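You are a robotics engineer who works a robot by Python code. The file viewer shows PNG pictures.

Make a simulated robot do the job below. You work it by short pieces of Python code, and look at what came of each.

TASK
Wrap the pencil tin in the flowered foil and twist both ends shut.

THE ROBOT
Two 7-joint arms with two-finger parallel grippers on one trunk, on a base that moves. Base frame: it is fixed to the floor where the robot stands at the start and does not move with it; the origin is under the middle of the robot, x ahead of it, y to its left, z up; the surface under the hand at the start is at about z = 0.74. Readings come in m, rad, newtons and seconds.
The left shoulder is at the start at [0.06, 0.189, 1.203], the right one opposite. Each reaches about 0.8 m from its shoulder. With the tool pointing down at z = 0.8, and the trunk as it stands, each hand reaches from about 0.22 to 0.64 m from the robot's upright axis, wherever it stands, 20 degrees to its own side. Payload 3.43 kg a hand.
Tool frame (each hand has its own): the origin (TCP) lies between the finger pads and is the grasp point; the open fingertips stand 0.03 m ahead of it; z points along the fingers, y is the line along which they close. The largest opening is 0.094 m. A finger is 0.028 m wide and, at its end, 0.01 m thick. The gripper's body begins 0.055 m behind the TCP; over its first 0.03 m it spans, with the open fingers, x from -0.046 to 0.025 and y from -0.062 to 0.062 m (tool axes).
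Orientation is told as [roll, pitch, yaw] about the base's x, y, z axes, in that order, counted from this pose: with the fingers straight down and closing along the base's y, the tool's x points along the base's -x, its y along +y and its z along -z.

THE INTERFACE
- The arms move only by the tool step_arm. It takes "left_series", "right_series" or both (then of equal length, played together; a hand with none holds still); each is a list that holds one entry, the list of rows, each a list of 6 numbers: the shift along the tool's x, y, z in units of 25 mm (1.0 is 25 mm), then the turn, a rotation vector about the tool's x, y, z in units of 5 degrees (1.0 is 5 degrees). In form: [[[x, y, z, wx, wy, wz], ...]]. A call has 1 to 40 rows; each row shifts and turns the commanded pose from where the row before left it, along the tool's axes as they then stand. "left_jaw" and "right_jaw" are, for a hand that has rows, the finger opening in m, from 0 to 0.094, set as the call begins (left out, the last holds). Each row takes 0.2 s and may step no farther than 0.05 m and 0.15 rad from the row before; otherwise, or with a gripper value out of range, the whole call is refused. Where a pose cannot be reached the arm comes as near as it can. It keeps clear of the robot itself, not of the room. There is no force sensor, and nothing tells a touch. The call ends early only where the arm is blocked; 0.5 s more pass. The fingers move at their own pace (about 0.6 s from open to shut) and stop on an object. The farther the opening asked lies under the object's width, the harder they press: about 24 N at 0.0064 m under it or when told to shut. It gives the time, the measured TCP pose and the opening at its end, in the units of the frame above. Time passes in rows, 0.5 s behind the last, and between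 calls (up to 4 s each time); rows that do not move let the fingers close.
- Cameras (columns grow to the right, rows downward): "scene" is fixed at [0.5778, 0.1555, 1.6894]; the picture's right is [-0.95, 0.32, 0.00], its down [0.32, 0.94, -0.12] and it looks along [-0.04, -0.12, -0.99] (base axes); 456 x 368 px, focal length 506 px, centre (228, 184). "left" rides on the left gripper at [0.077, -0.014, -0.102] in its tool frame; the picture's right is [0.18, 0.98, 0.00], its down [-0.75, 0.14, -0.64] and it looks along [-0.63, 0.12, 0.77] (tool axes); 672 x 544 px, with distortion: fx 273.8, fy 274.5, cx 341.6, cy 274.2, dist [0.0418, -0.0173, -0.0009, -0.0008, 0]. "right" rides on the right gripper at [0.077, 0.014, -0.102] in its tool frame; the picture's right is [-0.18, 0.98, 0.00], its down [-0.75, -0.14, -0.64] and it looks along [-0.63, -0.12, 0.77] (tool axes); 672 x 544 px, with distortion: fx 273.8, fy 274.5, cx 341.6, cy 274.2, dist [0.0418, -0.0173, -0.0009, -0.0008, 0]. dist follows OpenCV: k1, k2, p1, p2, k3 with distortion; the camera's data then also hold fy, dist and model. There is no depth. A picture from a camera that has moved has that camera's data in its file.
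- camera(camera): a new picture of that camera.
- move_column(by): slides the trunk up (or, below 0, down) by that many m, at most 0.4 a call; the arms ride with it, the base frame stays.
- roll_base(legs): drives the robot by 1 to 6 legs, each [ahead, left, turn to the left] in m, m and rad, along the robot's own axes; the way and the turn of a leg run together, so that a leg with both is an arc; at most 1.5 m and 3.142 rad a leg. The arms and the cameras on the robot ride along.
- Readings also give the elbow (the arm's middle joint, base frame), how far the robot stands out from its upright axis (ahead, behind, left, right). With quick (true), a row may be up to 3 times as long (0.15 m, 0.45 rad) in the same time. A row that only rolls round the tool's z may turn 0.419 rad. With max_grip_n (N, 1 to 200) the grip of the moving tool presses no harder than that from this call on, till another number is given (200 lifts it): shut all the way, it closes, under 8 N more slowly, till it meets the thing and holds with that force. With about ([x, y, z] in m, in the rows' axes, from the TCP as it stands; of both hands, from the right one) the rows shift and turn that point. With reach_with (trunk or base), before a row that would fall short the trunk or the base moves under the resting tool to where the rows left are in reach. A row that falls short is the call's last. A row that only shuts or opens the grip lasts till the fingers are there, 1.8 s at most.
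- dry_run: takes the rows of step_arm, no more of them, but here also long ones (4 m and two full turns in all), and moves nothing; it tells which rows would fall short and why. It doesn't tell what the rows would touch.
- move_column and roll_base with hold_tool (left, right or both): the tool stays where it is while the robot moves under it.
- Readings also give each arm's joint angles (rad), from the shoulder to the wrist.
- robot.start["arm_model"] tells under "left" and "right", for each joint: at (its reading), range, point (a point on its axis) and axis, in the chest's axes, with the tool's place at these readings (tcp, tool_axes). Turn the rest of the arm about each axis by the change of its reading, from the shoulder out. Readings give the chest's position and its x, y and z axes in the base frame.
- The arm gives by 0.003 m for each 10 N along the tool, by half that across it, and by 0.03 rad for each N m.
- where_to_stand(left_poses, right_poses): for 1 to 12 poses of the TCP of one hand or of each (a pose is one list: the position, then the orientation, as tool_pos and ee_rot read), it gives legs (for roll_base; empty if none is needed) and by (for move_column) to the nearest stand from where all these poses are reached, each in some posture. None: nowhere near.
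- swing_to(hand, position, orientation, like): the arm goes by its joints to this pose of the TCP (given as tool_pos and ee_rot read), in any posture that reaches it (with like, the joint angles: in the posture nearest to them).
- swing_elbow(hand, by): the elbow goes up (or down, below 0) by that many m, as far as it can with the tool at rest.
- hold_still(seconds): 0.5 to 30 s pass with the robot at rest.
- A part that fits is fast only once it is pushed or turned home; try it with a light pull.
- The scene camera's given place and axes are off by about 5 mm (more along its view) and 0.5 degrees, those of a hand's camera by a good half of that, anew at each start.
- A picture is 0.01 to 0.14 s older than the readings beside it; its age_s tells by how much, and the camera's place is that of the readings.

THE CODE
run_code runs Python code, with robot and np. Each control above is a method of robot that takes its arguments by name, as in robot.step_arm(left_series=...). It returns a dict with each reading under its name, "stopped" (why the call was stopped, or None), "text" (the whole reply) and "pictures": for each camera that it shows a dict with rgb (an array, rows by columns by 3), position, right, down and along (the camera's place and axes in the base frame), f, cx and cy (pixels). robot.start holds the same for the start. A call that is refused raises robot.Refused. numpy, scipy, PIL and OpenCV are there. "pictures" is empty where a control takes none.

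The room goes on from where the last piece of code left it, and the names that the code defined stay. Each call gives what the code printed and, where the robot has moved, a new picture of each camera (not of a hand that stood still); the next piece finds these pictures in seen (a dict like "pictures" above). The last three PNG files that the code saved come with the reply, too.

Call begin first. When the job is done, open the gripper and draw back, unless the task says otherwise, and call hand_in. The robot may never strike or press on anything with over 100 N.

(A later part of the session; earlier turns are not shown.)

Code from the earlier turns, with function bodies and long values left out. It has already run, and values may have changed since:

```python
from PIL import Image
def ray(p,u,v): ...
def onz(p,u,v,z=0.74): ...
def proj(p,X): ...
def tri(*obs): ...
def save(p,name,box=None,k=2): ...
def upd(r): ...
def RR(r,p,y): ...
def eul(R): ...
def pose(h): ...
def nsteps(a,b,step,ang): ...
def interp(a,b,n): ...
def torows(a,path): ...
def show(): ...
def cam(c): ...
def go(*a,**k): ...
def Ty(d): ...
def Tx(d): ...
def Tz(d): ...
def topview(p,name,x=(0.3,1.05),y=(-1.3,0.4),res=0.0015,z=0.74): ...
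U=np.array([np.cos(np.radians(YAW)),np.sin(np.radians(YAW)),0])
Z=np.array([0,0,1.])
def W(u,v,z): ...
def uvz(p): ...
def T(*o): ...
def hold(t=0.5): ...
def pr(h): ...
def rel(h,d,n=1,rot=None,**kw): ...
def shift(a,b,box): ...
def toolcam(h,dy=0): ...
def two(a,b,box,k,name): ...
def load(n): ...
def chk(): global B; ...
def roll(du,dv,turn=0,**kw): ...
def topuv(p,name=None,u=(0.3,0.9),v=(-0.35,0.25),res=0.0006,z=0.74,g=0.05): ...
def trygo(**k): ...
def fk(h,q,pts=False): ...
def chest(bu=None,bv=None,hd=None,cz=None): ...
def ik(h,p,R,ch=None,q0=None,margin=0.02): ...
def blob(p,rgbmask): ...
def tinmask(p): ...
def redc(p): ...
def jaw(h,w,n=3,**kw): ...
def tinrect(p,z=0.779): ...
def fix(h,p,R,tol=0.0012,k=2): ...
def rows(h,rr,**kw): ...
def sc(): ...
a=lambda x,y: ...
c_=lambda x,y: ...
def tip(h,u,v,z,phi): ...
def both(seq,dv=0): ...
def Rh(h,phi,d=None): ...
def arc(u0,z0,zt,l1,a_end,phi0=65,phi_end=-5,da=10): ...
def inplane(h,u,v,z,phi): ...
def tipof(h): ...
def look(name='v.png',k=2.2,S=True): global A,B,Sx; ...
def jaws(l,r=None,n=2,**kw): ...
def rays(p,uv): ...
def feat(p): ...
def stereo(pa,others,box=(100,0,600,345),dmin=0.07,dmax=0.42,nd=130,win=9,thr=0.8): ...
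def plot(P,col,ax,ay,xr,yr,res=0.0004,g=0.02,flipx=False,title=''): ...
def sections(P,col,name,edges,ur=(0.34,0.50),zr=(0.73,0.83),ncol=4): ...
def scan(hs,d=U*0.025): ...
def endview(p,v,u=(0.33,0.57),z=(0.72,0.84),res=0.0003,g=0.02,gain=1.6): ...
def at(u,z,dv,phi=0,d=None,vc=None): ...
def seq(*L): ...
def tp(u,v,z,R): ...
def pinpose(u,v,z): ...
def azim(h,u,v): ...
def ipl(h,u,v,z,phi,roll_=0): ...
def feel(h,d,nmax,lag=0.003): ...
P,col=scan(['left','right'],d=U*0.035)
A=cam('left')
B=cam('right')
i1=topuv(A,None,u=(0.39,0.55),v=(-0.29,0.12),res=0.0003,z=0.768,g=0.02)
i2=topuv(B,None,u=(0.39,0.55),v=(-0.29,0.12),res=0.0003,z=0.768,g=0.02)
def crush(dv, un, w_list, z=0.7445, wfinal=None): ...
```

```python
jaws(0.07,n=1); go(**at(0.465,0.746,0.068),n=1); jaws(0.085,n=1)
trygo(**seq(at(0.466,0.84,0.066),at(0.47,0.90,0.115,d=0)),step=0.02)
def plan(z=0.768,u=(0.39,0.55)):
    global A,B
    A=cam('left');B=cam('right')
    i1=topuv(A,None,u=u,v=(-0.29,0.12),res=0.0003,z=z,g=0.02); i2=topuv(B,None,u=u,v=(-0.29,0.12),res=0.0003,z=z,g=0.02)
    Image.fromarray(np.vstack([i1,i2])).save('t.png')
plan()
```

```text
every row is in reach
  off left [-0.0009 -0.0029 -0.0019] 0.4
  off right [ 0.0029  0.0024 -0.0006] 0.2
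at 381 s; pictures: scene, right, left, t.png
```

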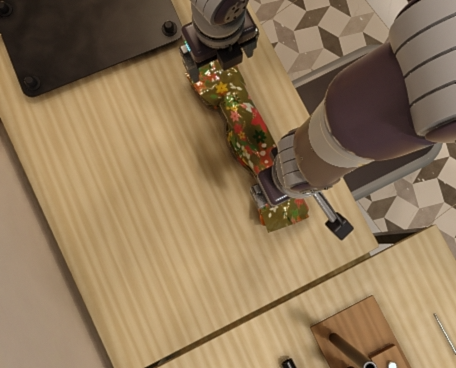

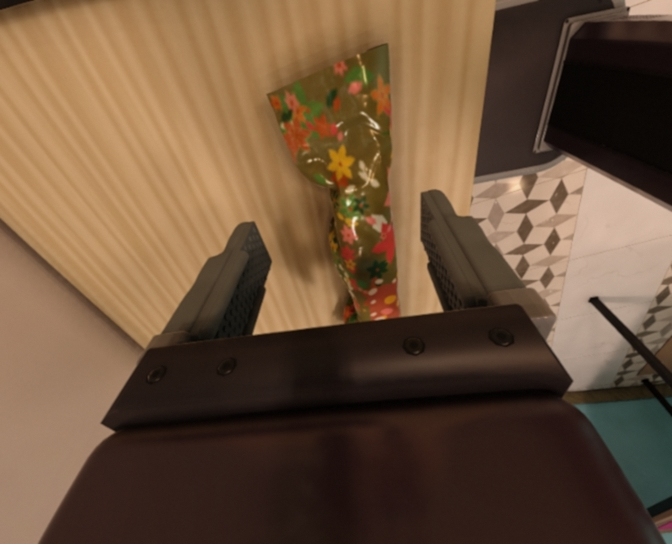

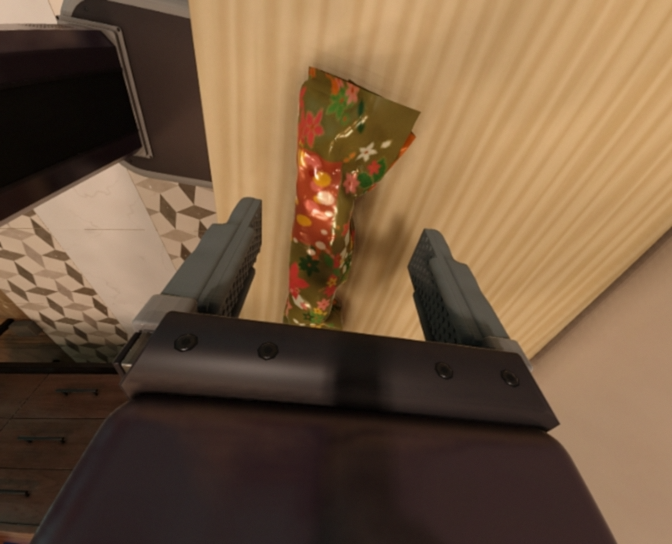

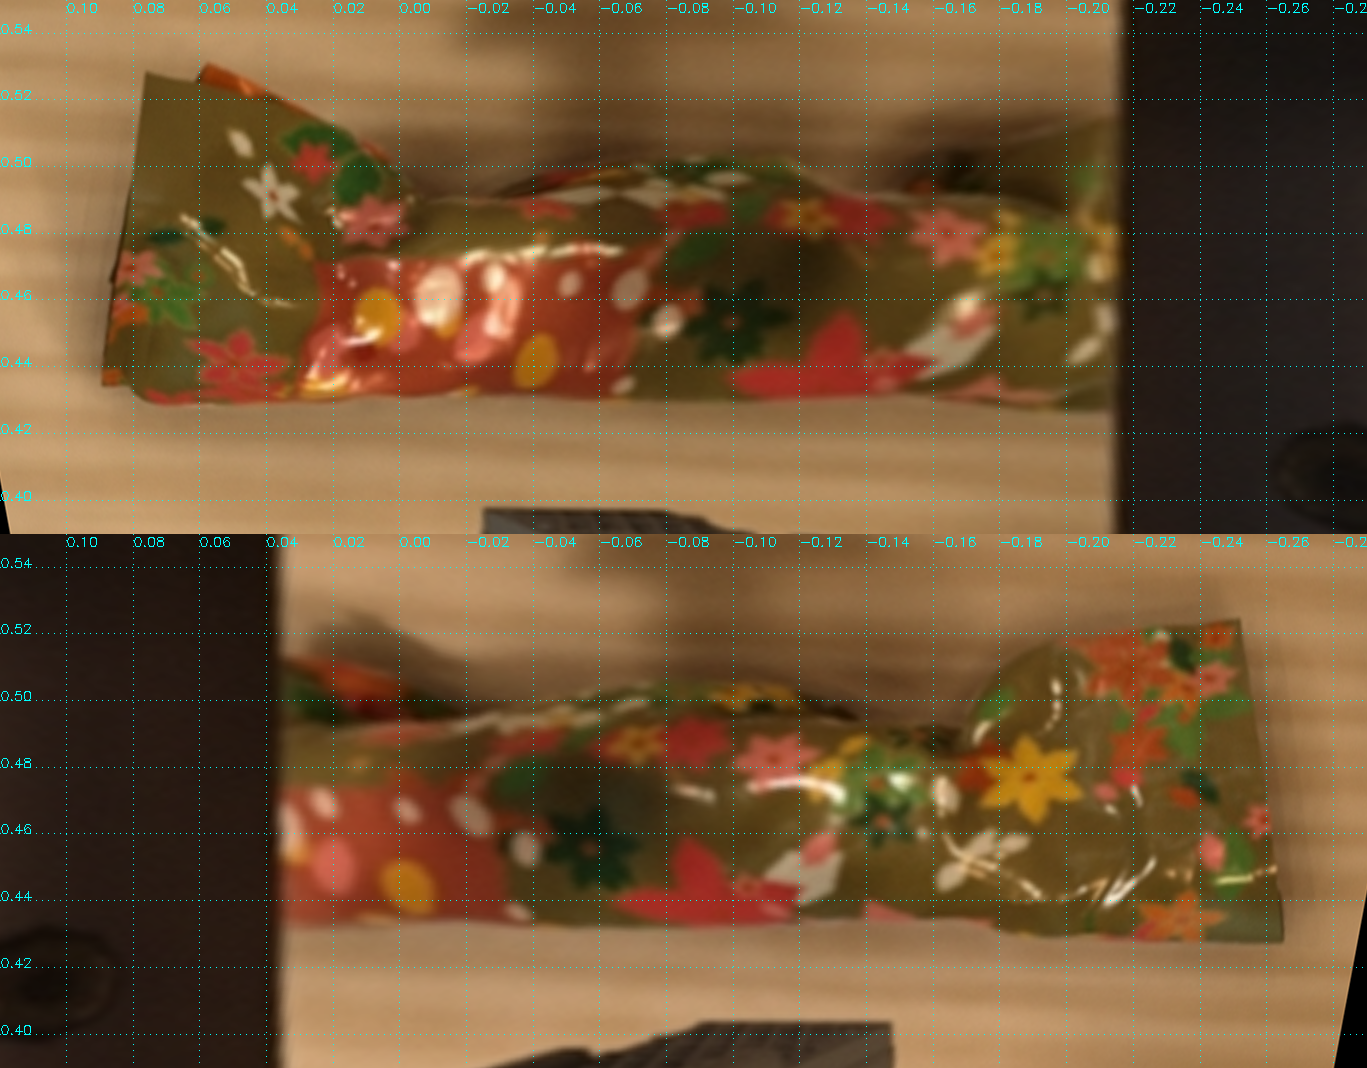

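```python
DV=0.135
trygo(**seq(at(0.482,0.84,DV,phi=-12,d=0),at(0.482,0.81,DV,phi=-12,d=0)),step=0.02,lj=0.094,rj=0.094)
trygo(**at(0.483,0.770,DV,phi=-12,d=0),step=0.01); look('v0.png')
trygo(**seq(at(0.468,0.764,DV,phi=-10,d=0),at(0.467,0.7455,DV,phi=0,d=0)),step=0.007); look()
```

```text
every row is in reach
  off left [0.0047 0.0025 0.0007] 0.3
  off right [-0.0021 -0.0022 -0.0004] 0.3
every row is in reach
  off left [-0.0052 -0.0008 -0.    ] 0.3
tips [0.4776 0.0518 0.77  ] [ 0.4817 -0.2178  0.7697] w 0.0943 0.0938 t 384.1
every row is in reach
tips [0.4681 0.0508 0.7451] [ 0.4668 -0.2171  0.7471] w 0.0943 0.0938 t 386.2
at 386 s; pictures: scene, right, left, v0.png, v.png
```

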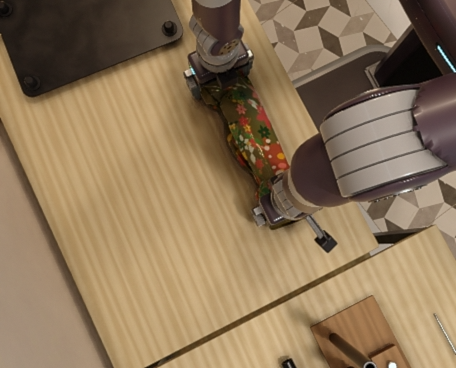

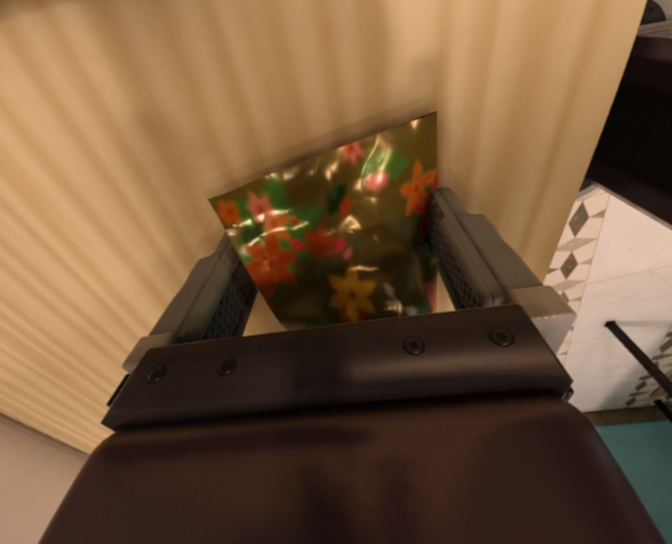

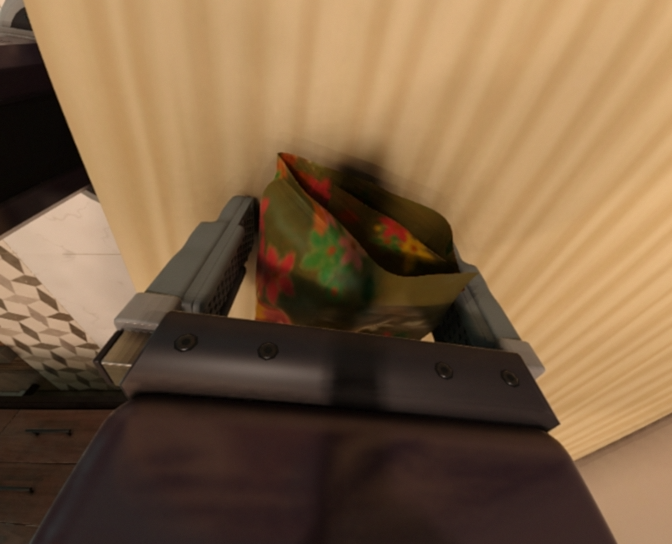

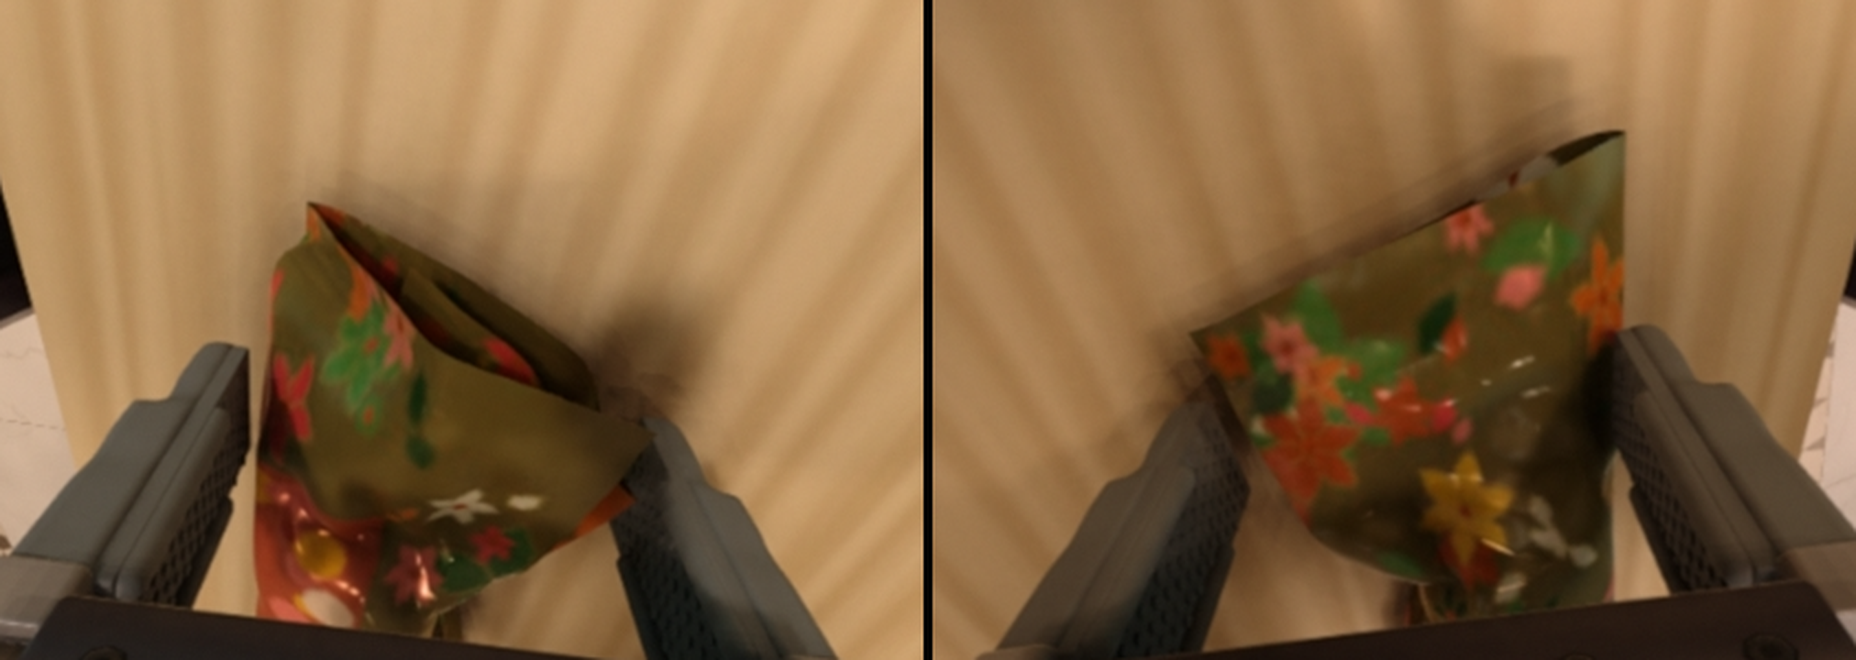

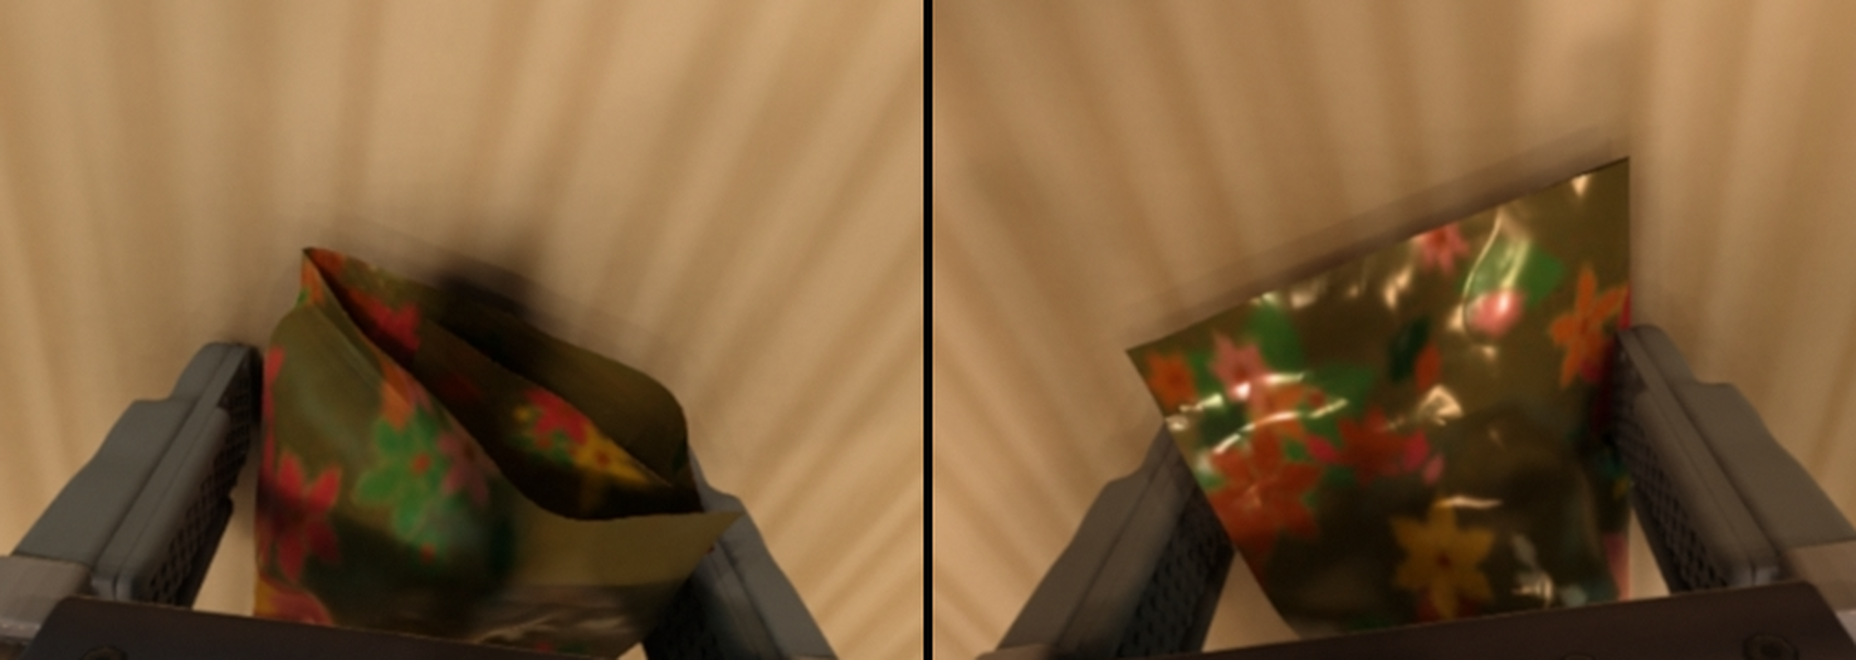

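```python
go(**at(0.464,0.7455,DV,d=0),n=2,lj=0.085,rj=0.085)
go(**at(0.462,0.7455,DV,d=0),n=2,lj=0.075,rj=0.075)
go(**at(0.460,0.7455,DV,d=0),n=2,lj=0.065,rj=0.065)
jaws(0.055,n=1); look('v0.png')
jaws(0.045,n=1); jaws(0.035,n=1); look()
```

```text
tips [0.4604 0.0517 0.7456] [ 0.4603 -0.2187  0.7462] w 0.0558 0.0551 t 391.1
tips [0.4609 0.0506 0.746 ] [ 0.4605 -0.2171  0.7461] w 0.035 0.0353 t 397.7
at 398 s; pictures: scene, right, left, v0.png, v.png
```

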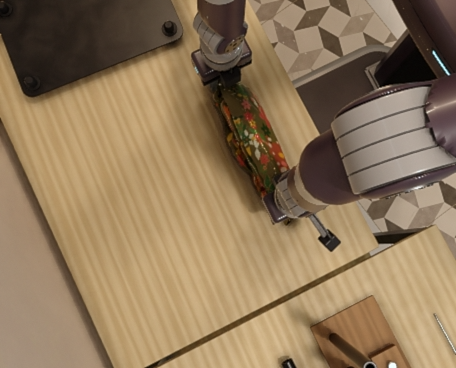

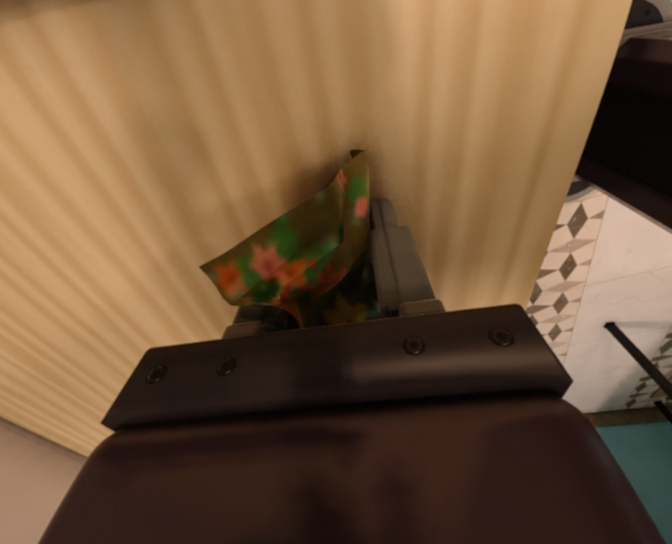

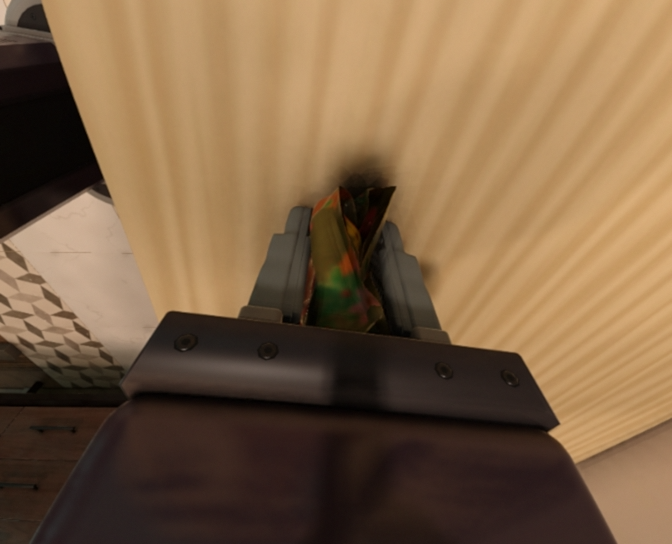

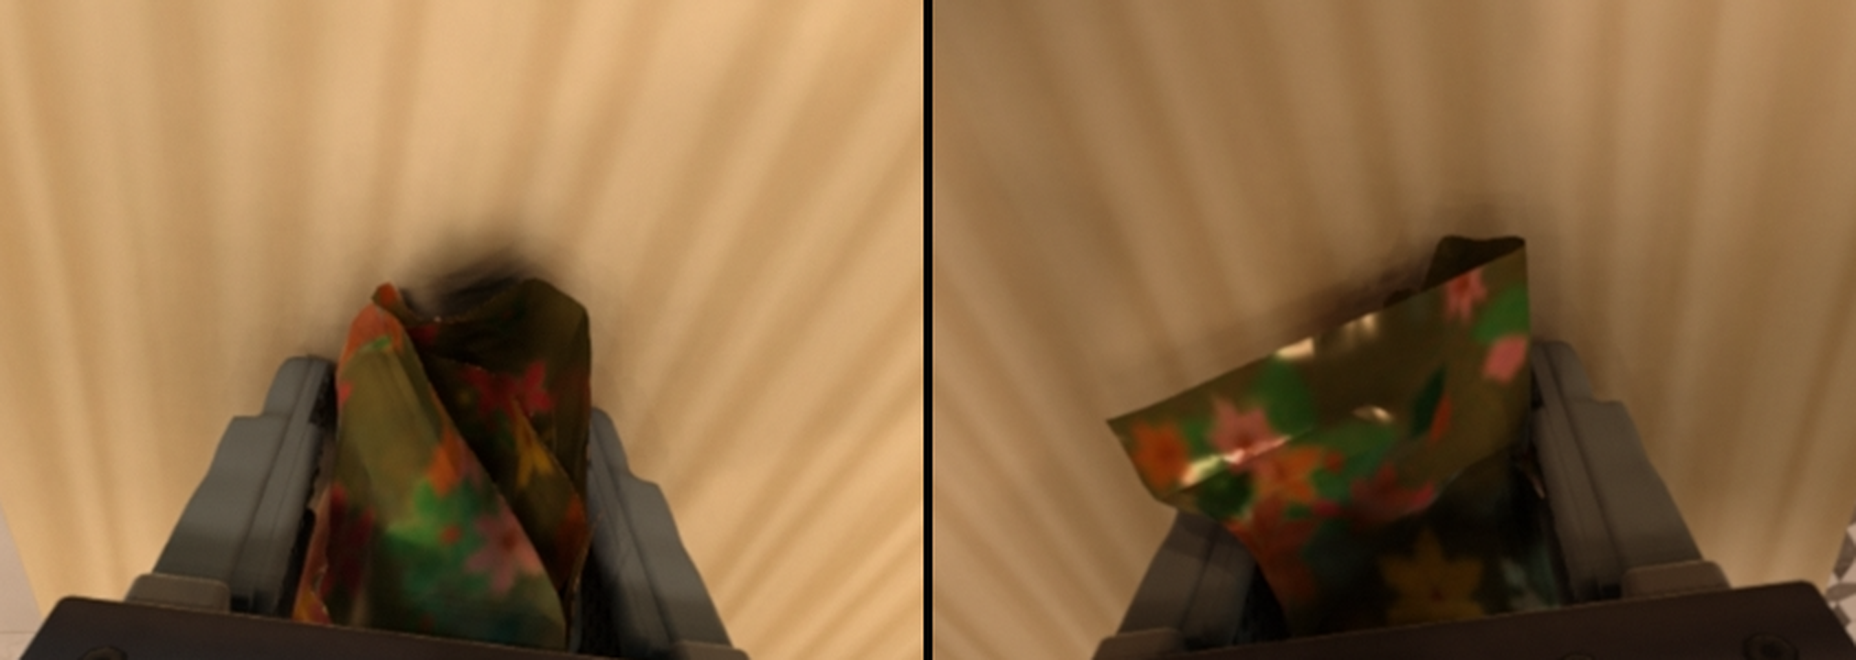

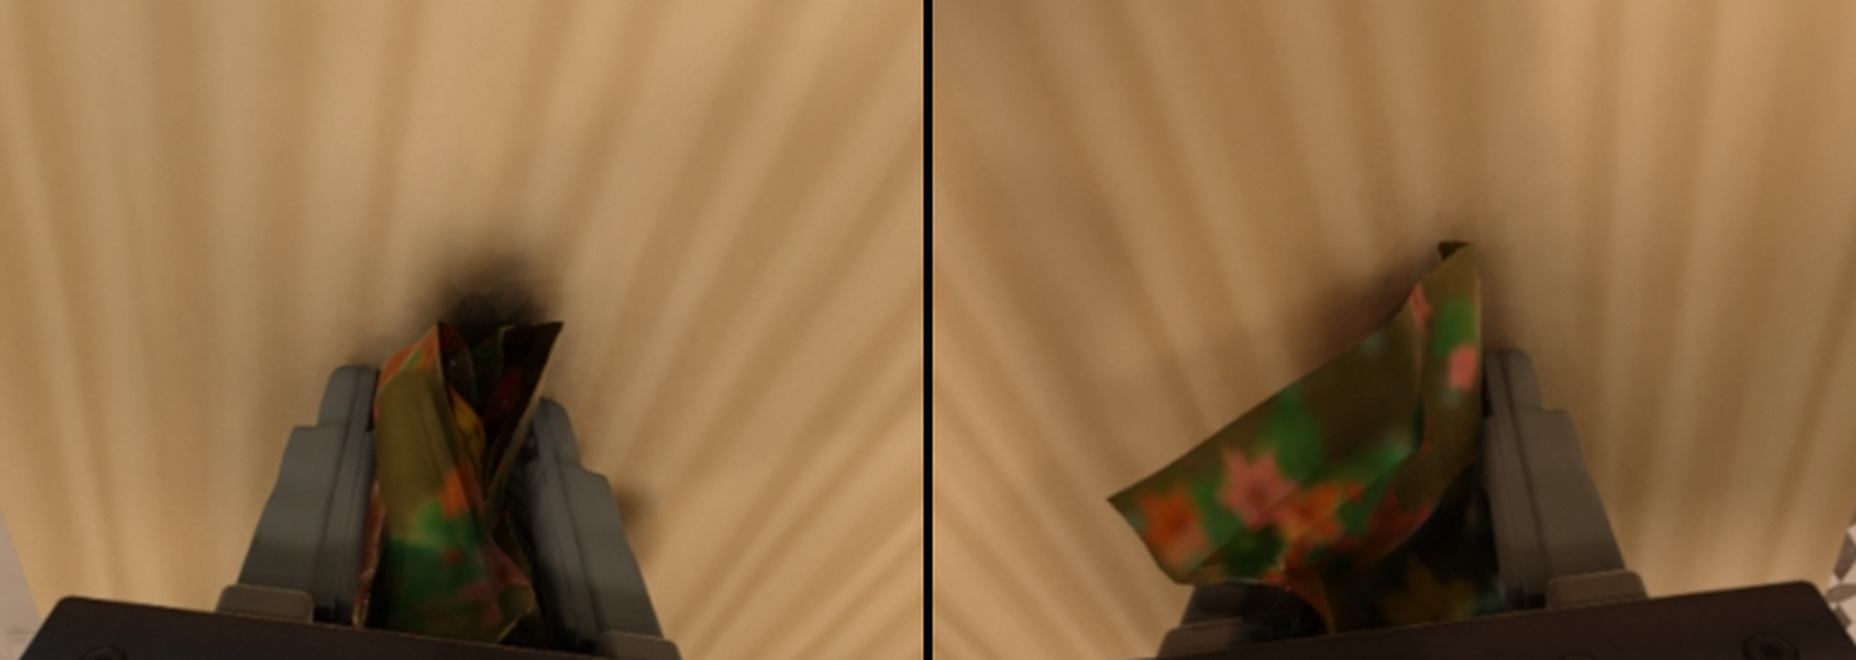

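```python
jaws(0.05,n=1)
trygo(**seq(at(0.460,0.86,DV,d=0),at(0.45,0.90,0.16,d=12)),step=0.015)
jaws(0.09,n=1)
P,col=scan(['left','right'],d=U*0.035)
sections(P,col,'sec.png',np.linspace(0.11,-0.275,9),ur=(0.39,0.55),zr=(0.73,0.85)); look()
```

```text
every row is in reach
tips [0.4857 0.0771 0.8983] [ 0.4848 -0.2435  0.8976] w 0.0904 0.0903 t 403.0
at 403 s; pictures: scene, right, left, sec.png, v.png
```

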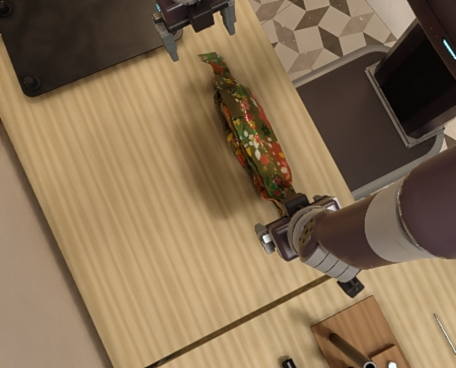

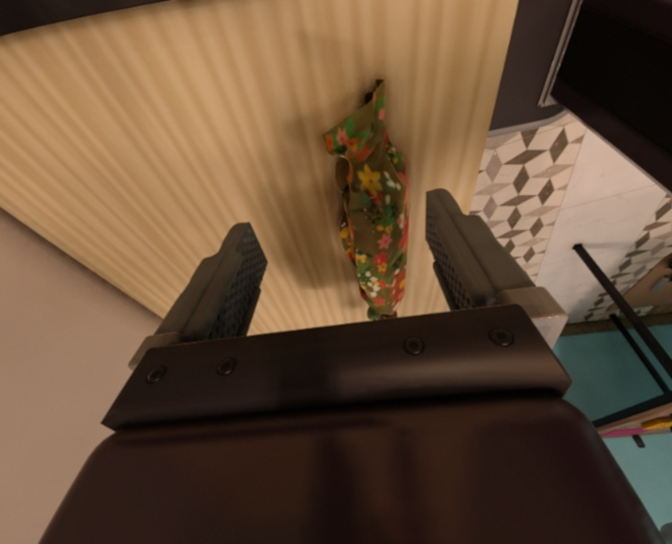

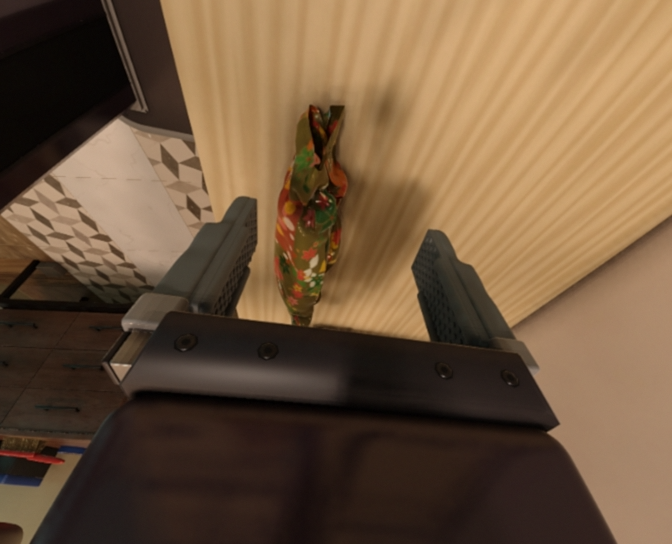

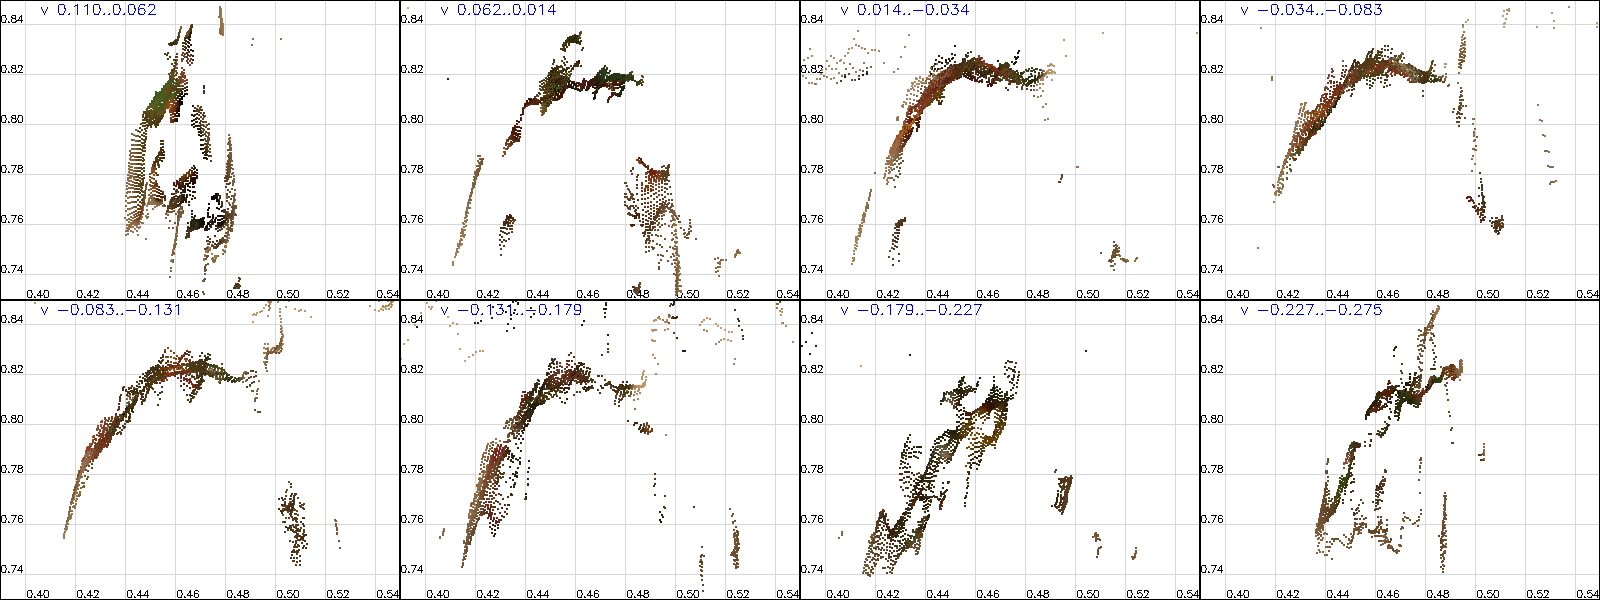

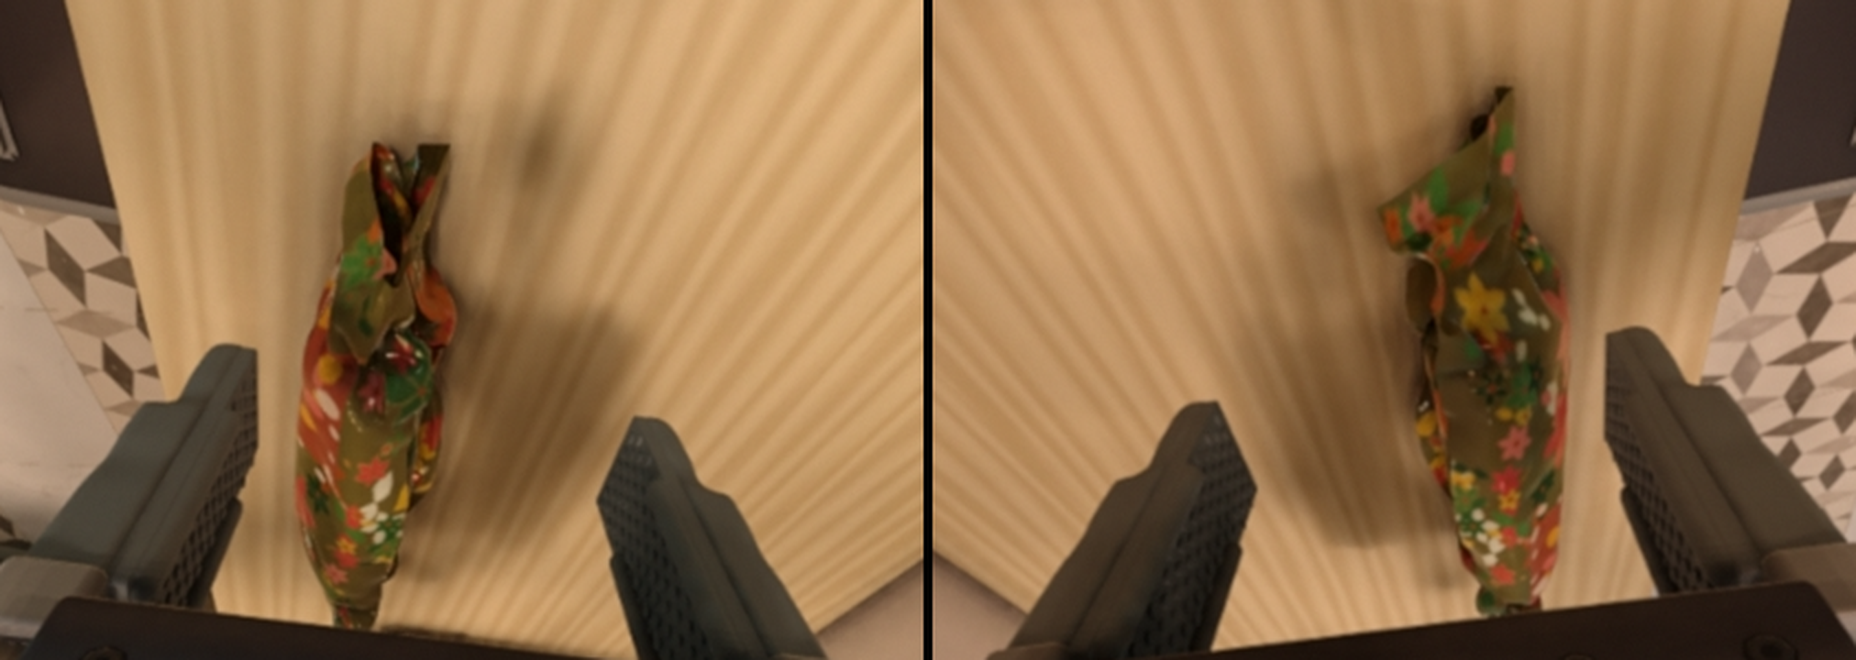

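```python
trygo(**at(0.58,0.84,0.12,d=8),step=0.025)
P,col=scan(['left','right'],d=Z*0.035)
sections(P,col,'sec.png',np.linspace(0.11,-0.275,9),ur=(0.39,0.55),zr=(0.73,0.85))
A=cam('left');B=cam('right')
save(A,'l.png',(60,30,300,330),3.5); save(B,'r.png',(370,10,610,310),3.5)
```

```text
every row is in reach
  off right [ 0.0017 -0.0022  0.0033] 0.1
  off right [-0.0015 -0.0002 -0.0033] 0.1
at 406 s; pictures: scene, right, left, sec.png, l.png, r.png
```

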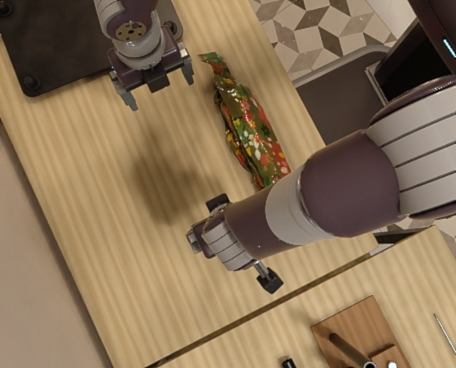

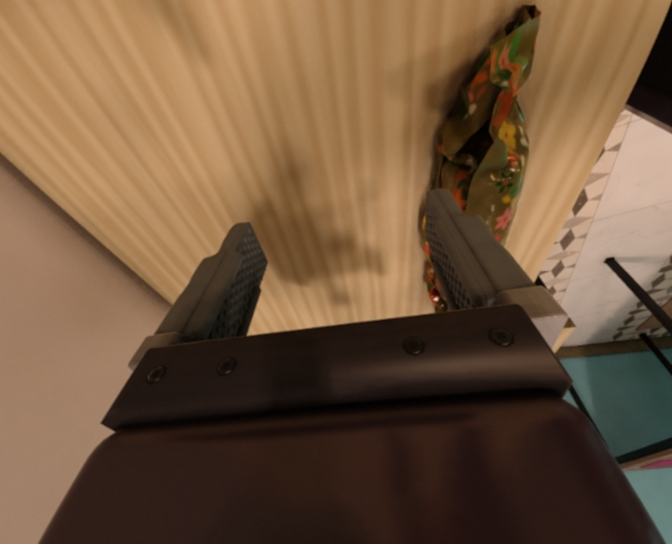

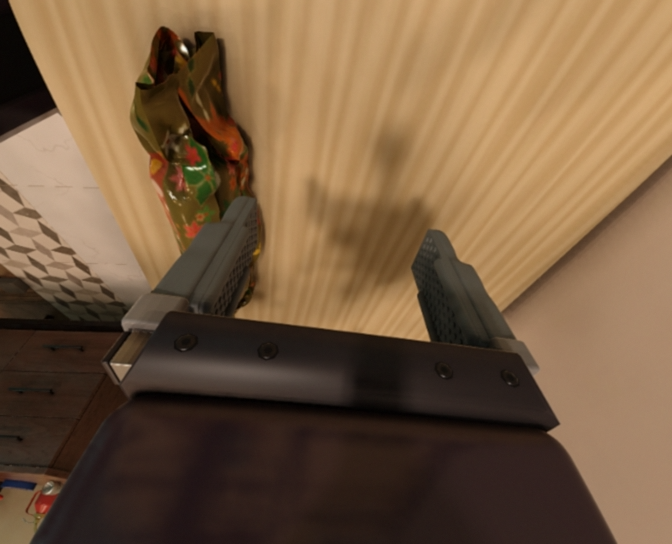

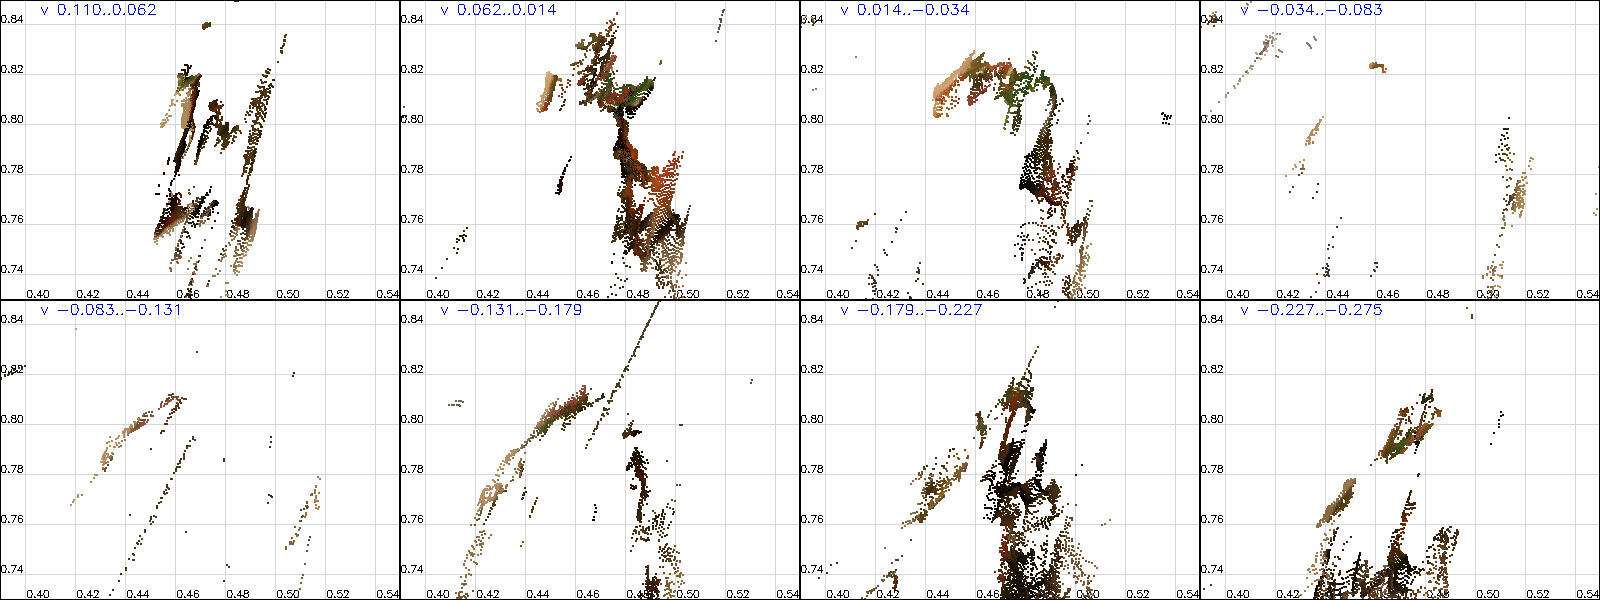

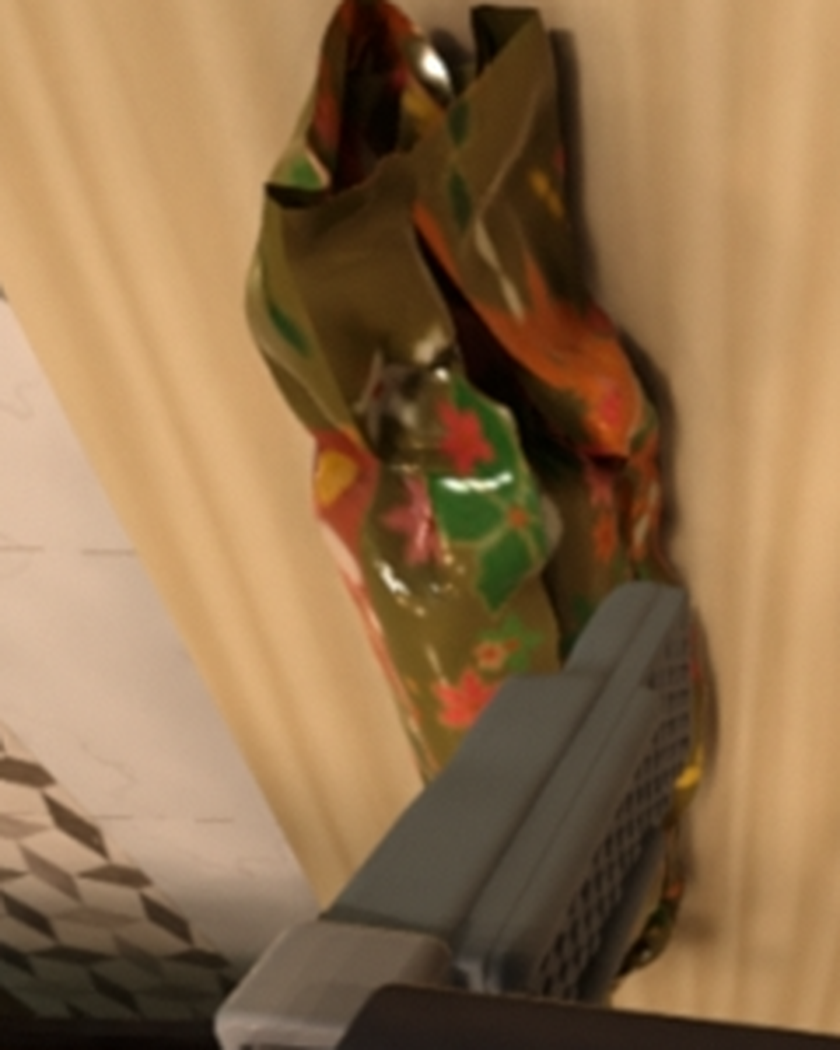

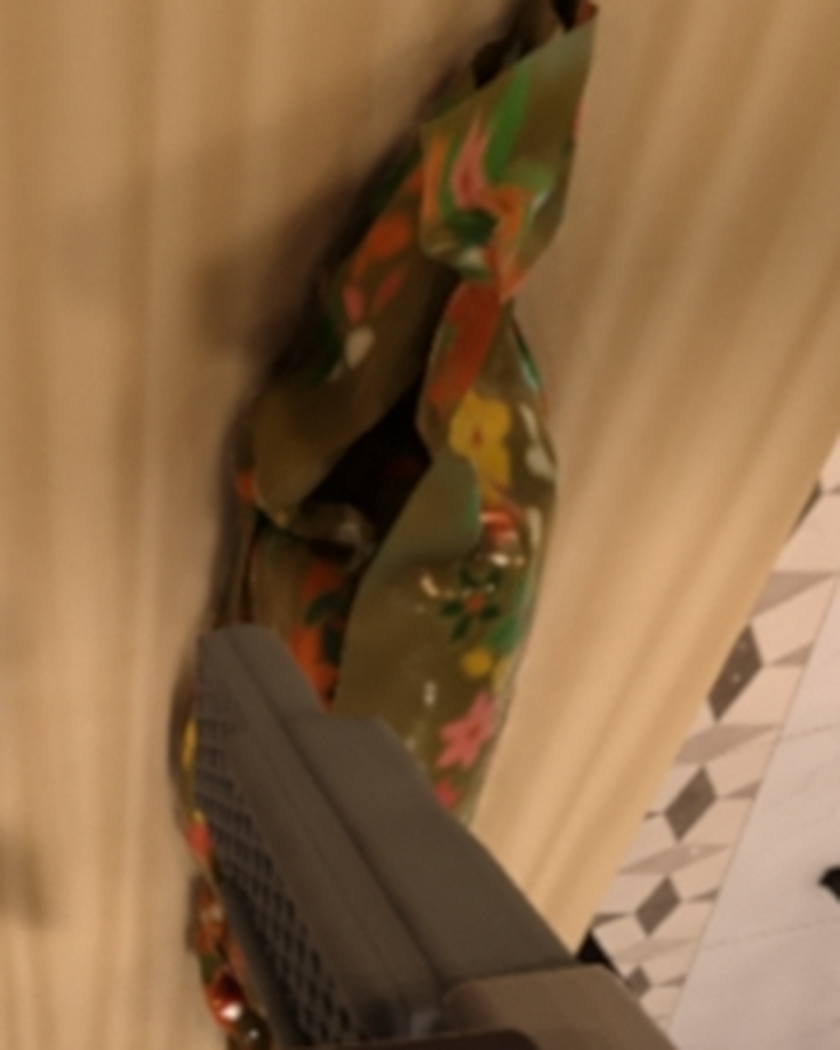

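```python
trygo(**seq(at(0.50,0.89,0.10),at(0.416,0.87,0.064),at(0.416,0.84,0.064)),step=0.02,lj=0.094,rj=0.094)
trygo(**seq(at(0.417,0.822,0.064),at(0.424,0.805,0.064),at(0.429,0.794,0.064)),step=0.007); look()
```

```text
every row is in reach
every row is in reach
tips [ 0.4299 -0.0177  0.7916] [ 0.4275 -0.147   0.7955] w 0.0939 0.094 t 411.3
at 411 s; pictures: scene, right, left, v.png
```

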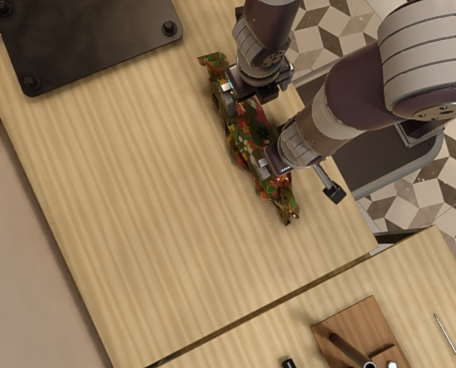

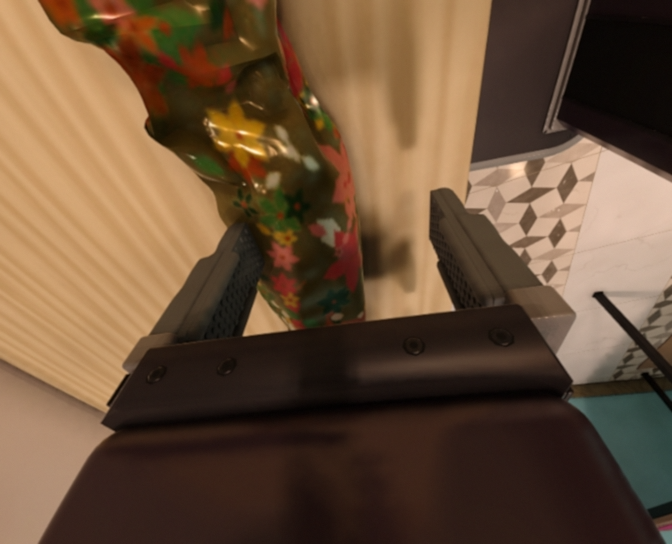

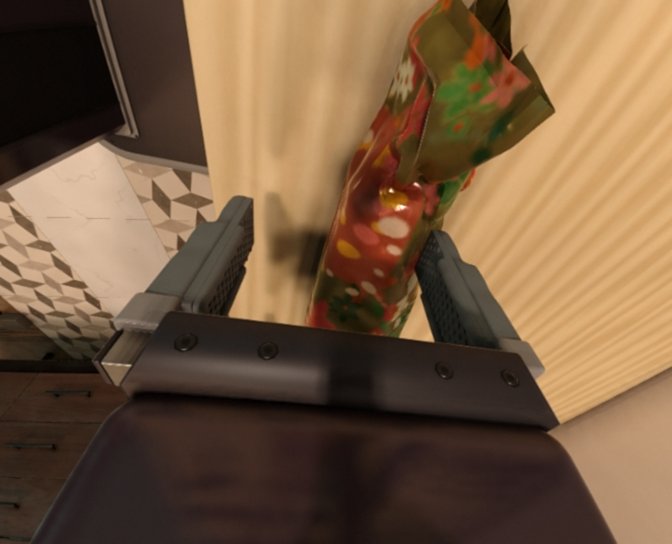

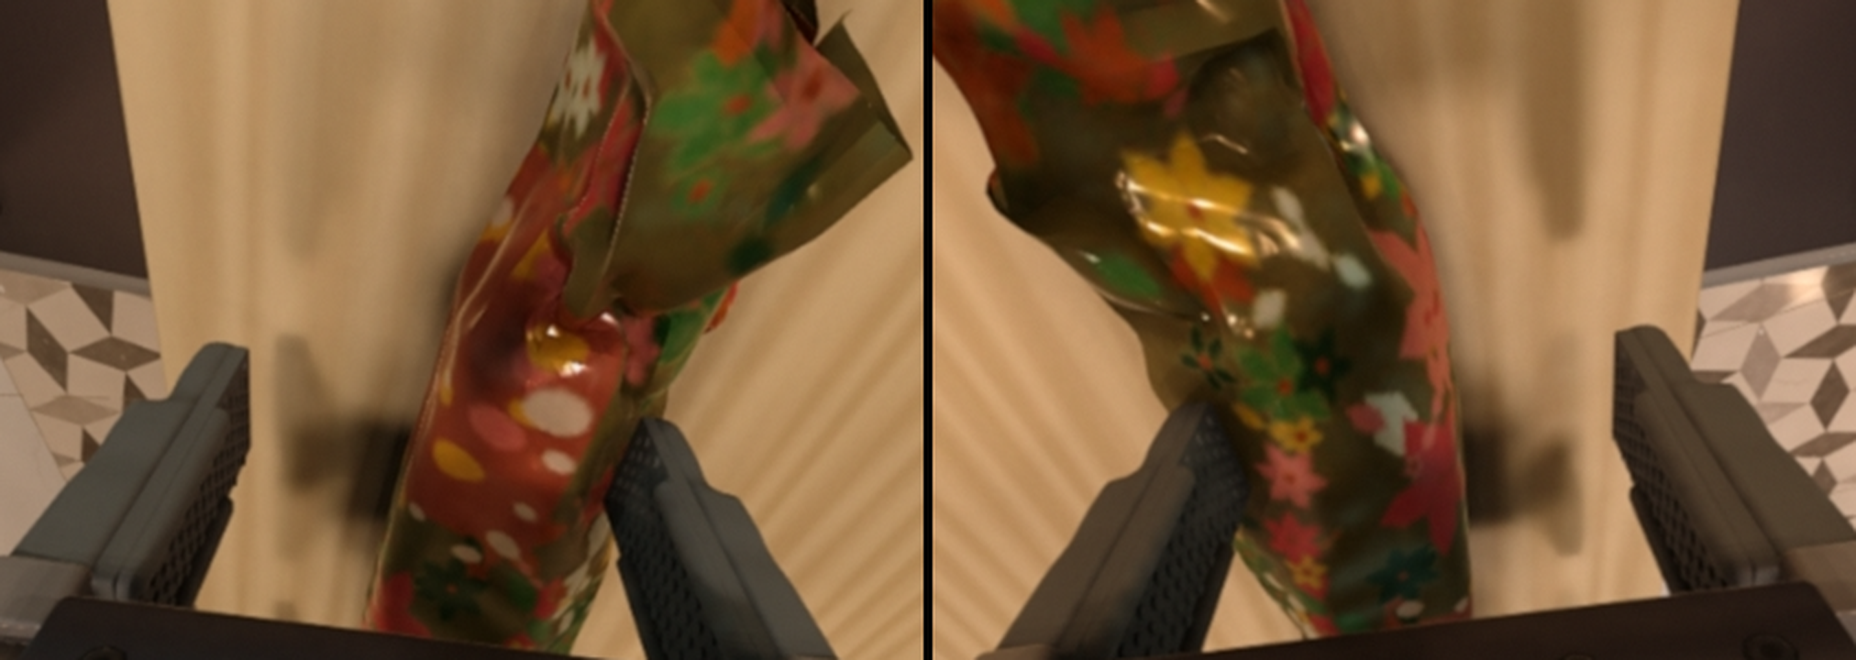

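```python
trygo(**seq(at(0.437,0.791,0.064),at(0.445,0.787,0.064),at(0.448,0.776,0.064),at(0.449,0.766,0.064)),step=0.007); look('v0.png')
go(**at(0.455,0.762,0.064),n=2); jaws(0.08,n=1)
go(**at(0.459,0.760,0.064),n=2); jaws(0.068,n=1); jaws(0.045,n=2); look()
```

```text
every row is in reach
  off right [0.0026 0.0036 0.0015] 0.5
tips [ 0.4479 -0.0214  0.765 ] [ 0.4518 -0.1437  0.7675] w 0.0939 0.094 t 413.2
  off right [-0.002  -0.0031 -0.0032] 0.7
  off right [ 0.0005 -0.0016  0.0025] 0.2
tips [ 0.4587 -0.0192  0.7594] [ 0.4606 -0.1479  0.7609] w 0.0564 0.0561 t 417.2
at 418 s; pictures: scene, right, left, v0.png, v.png
```

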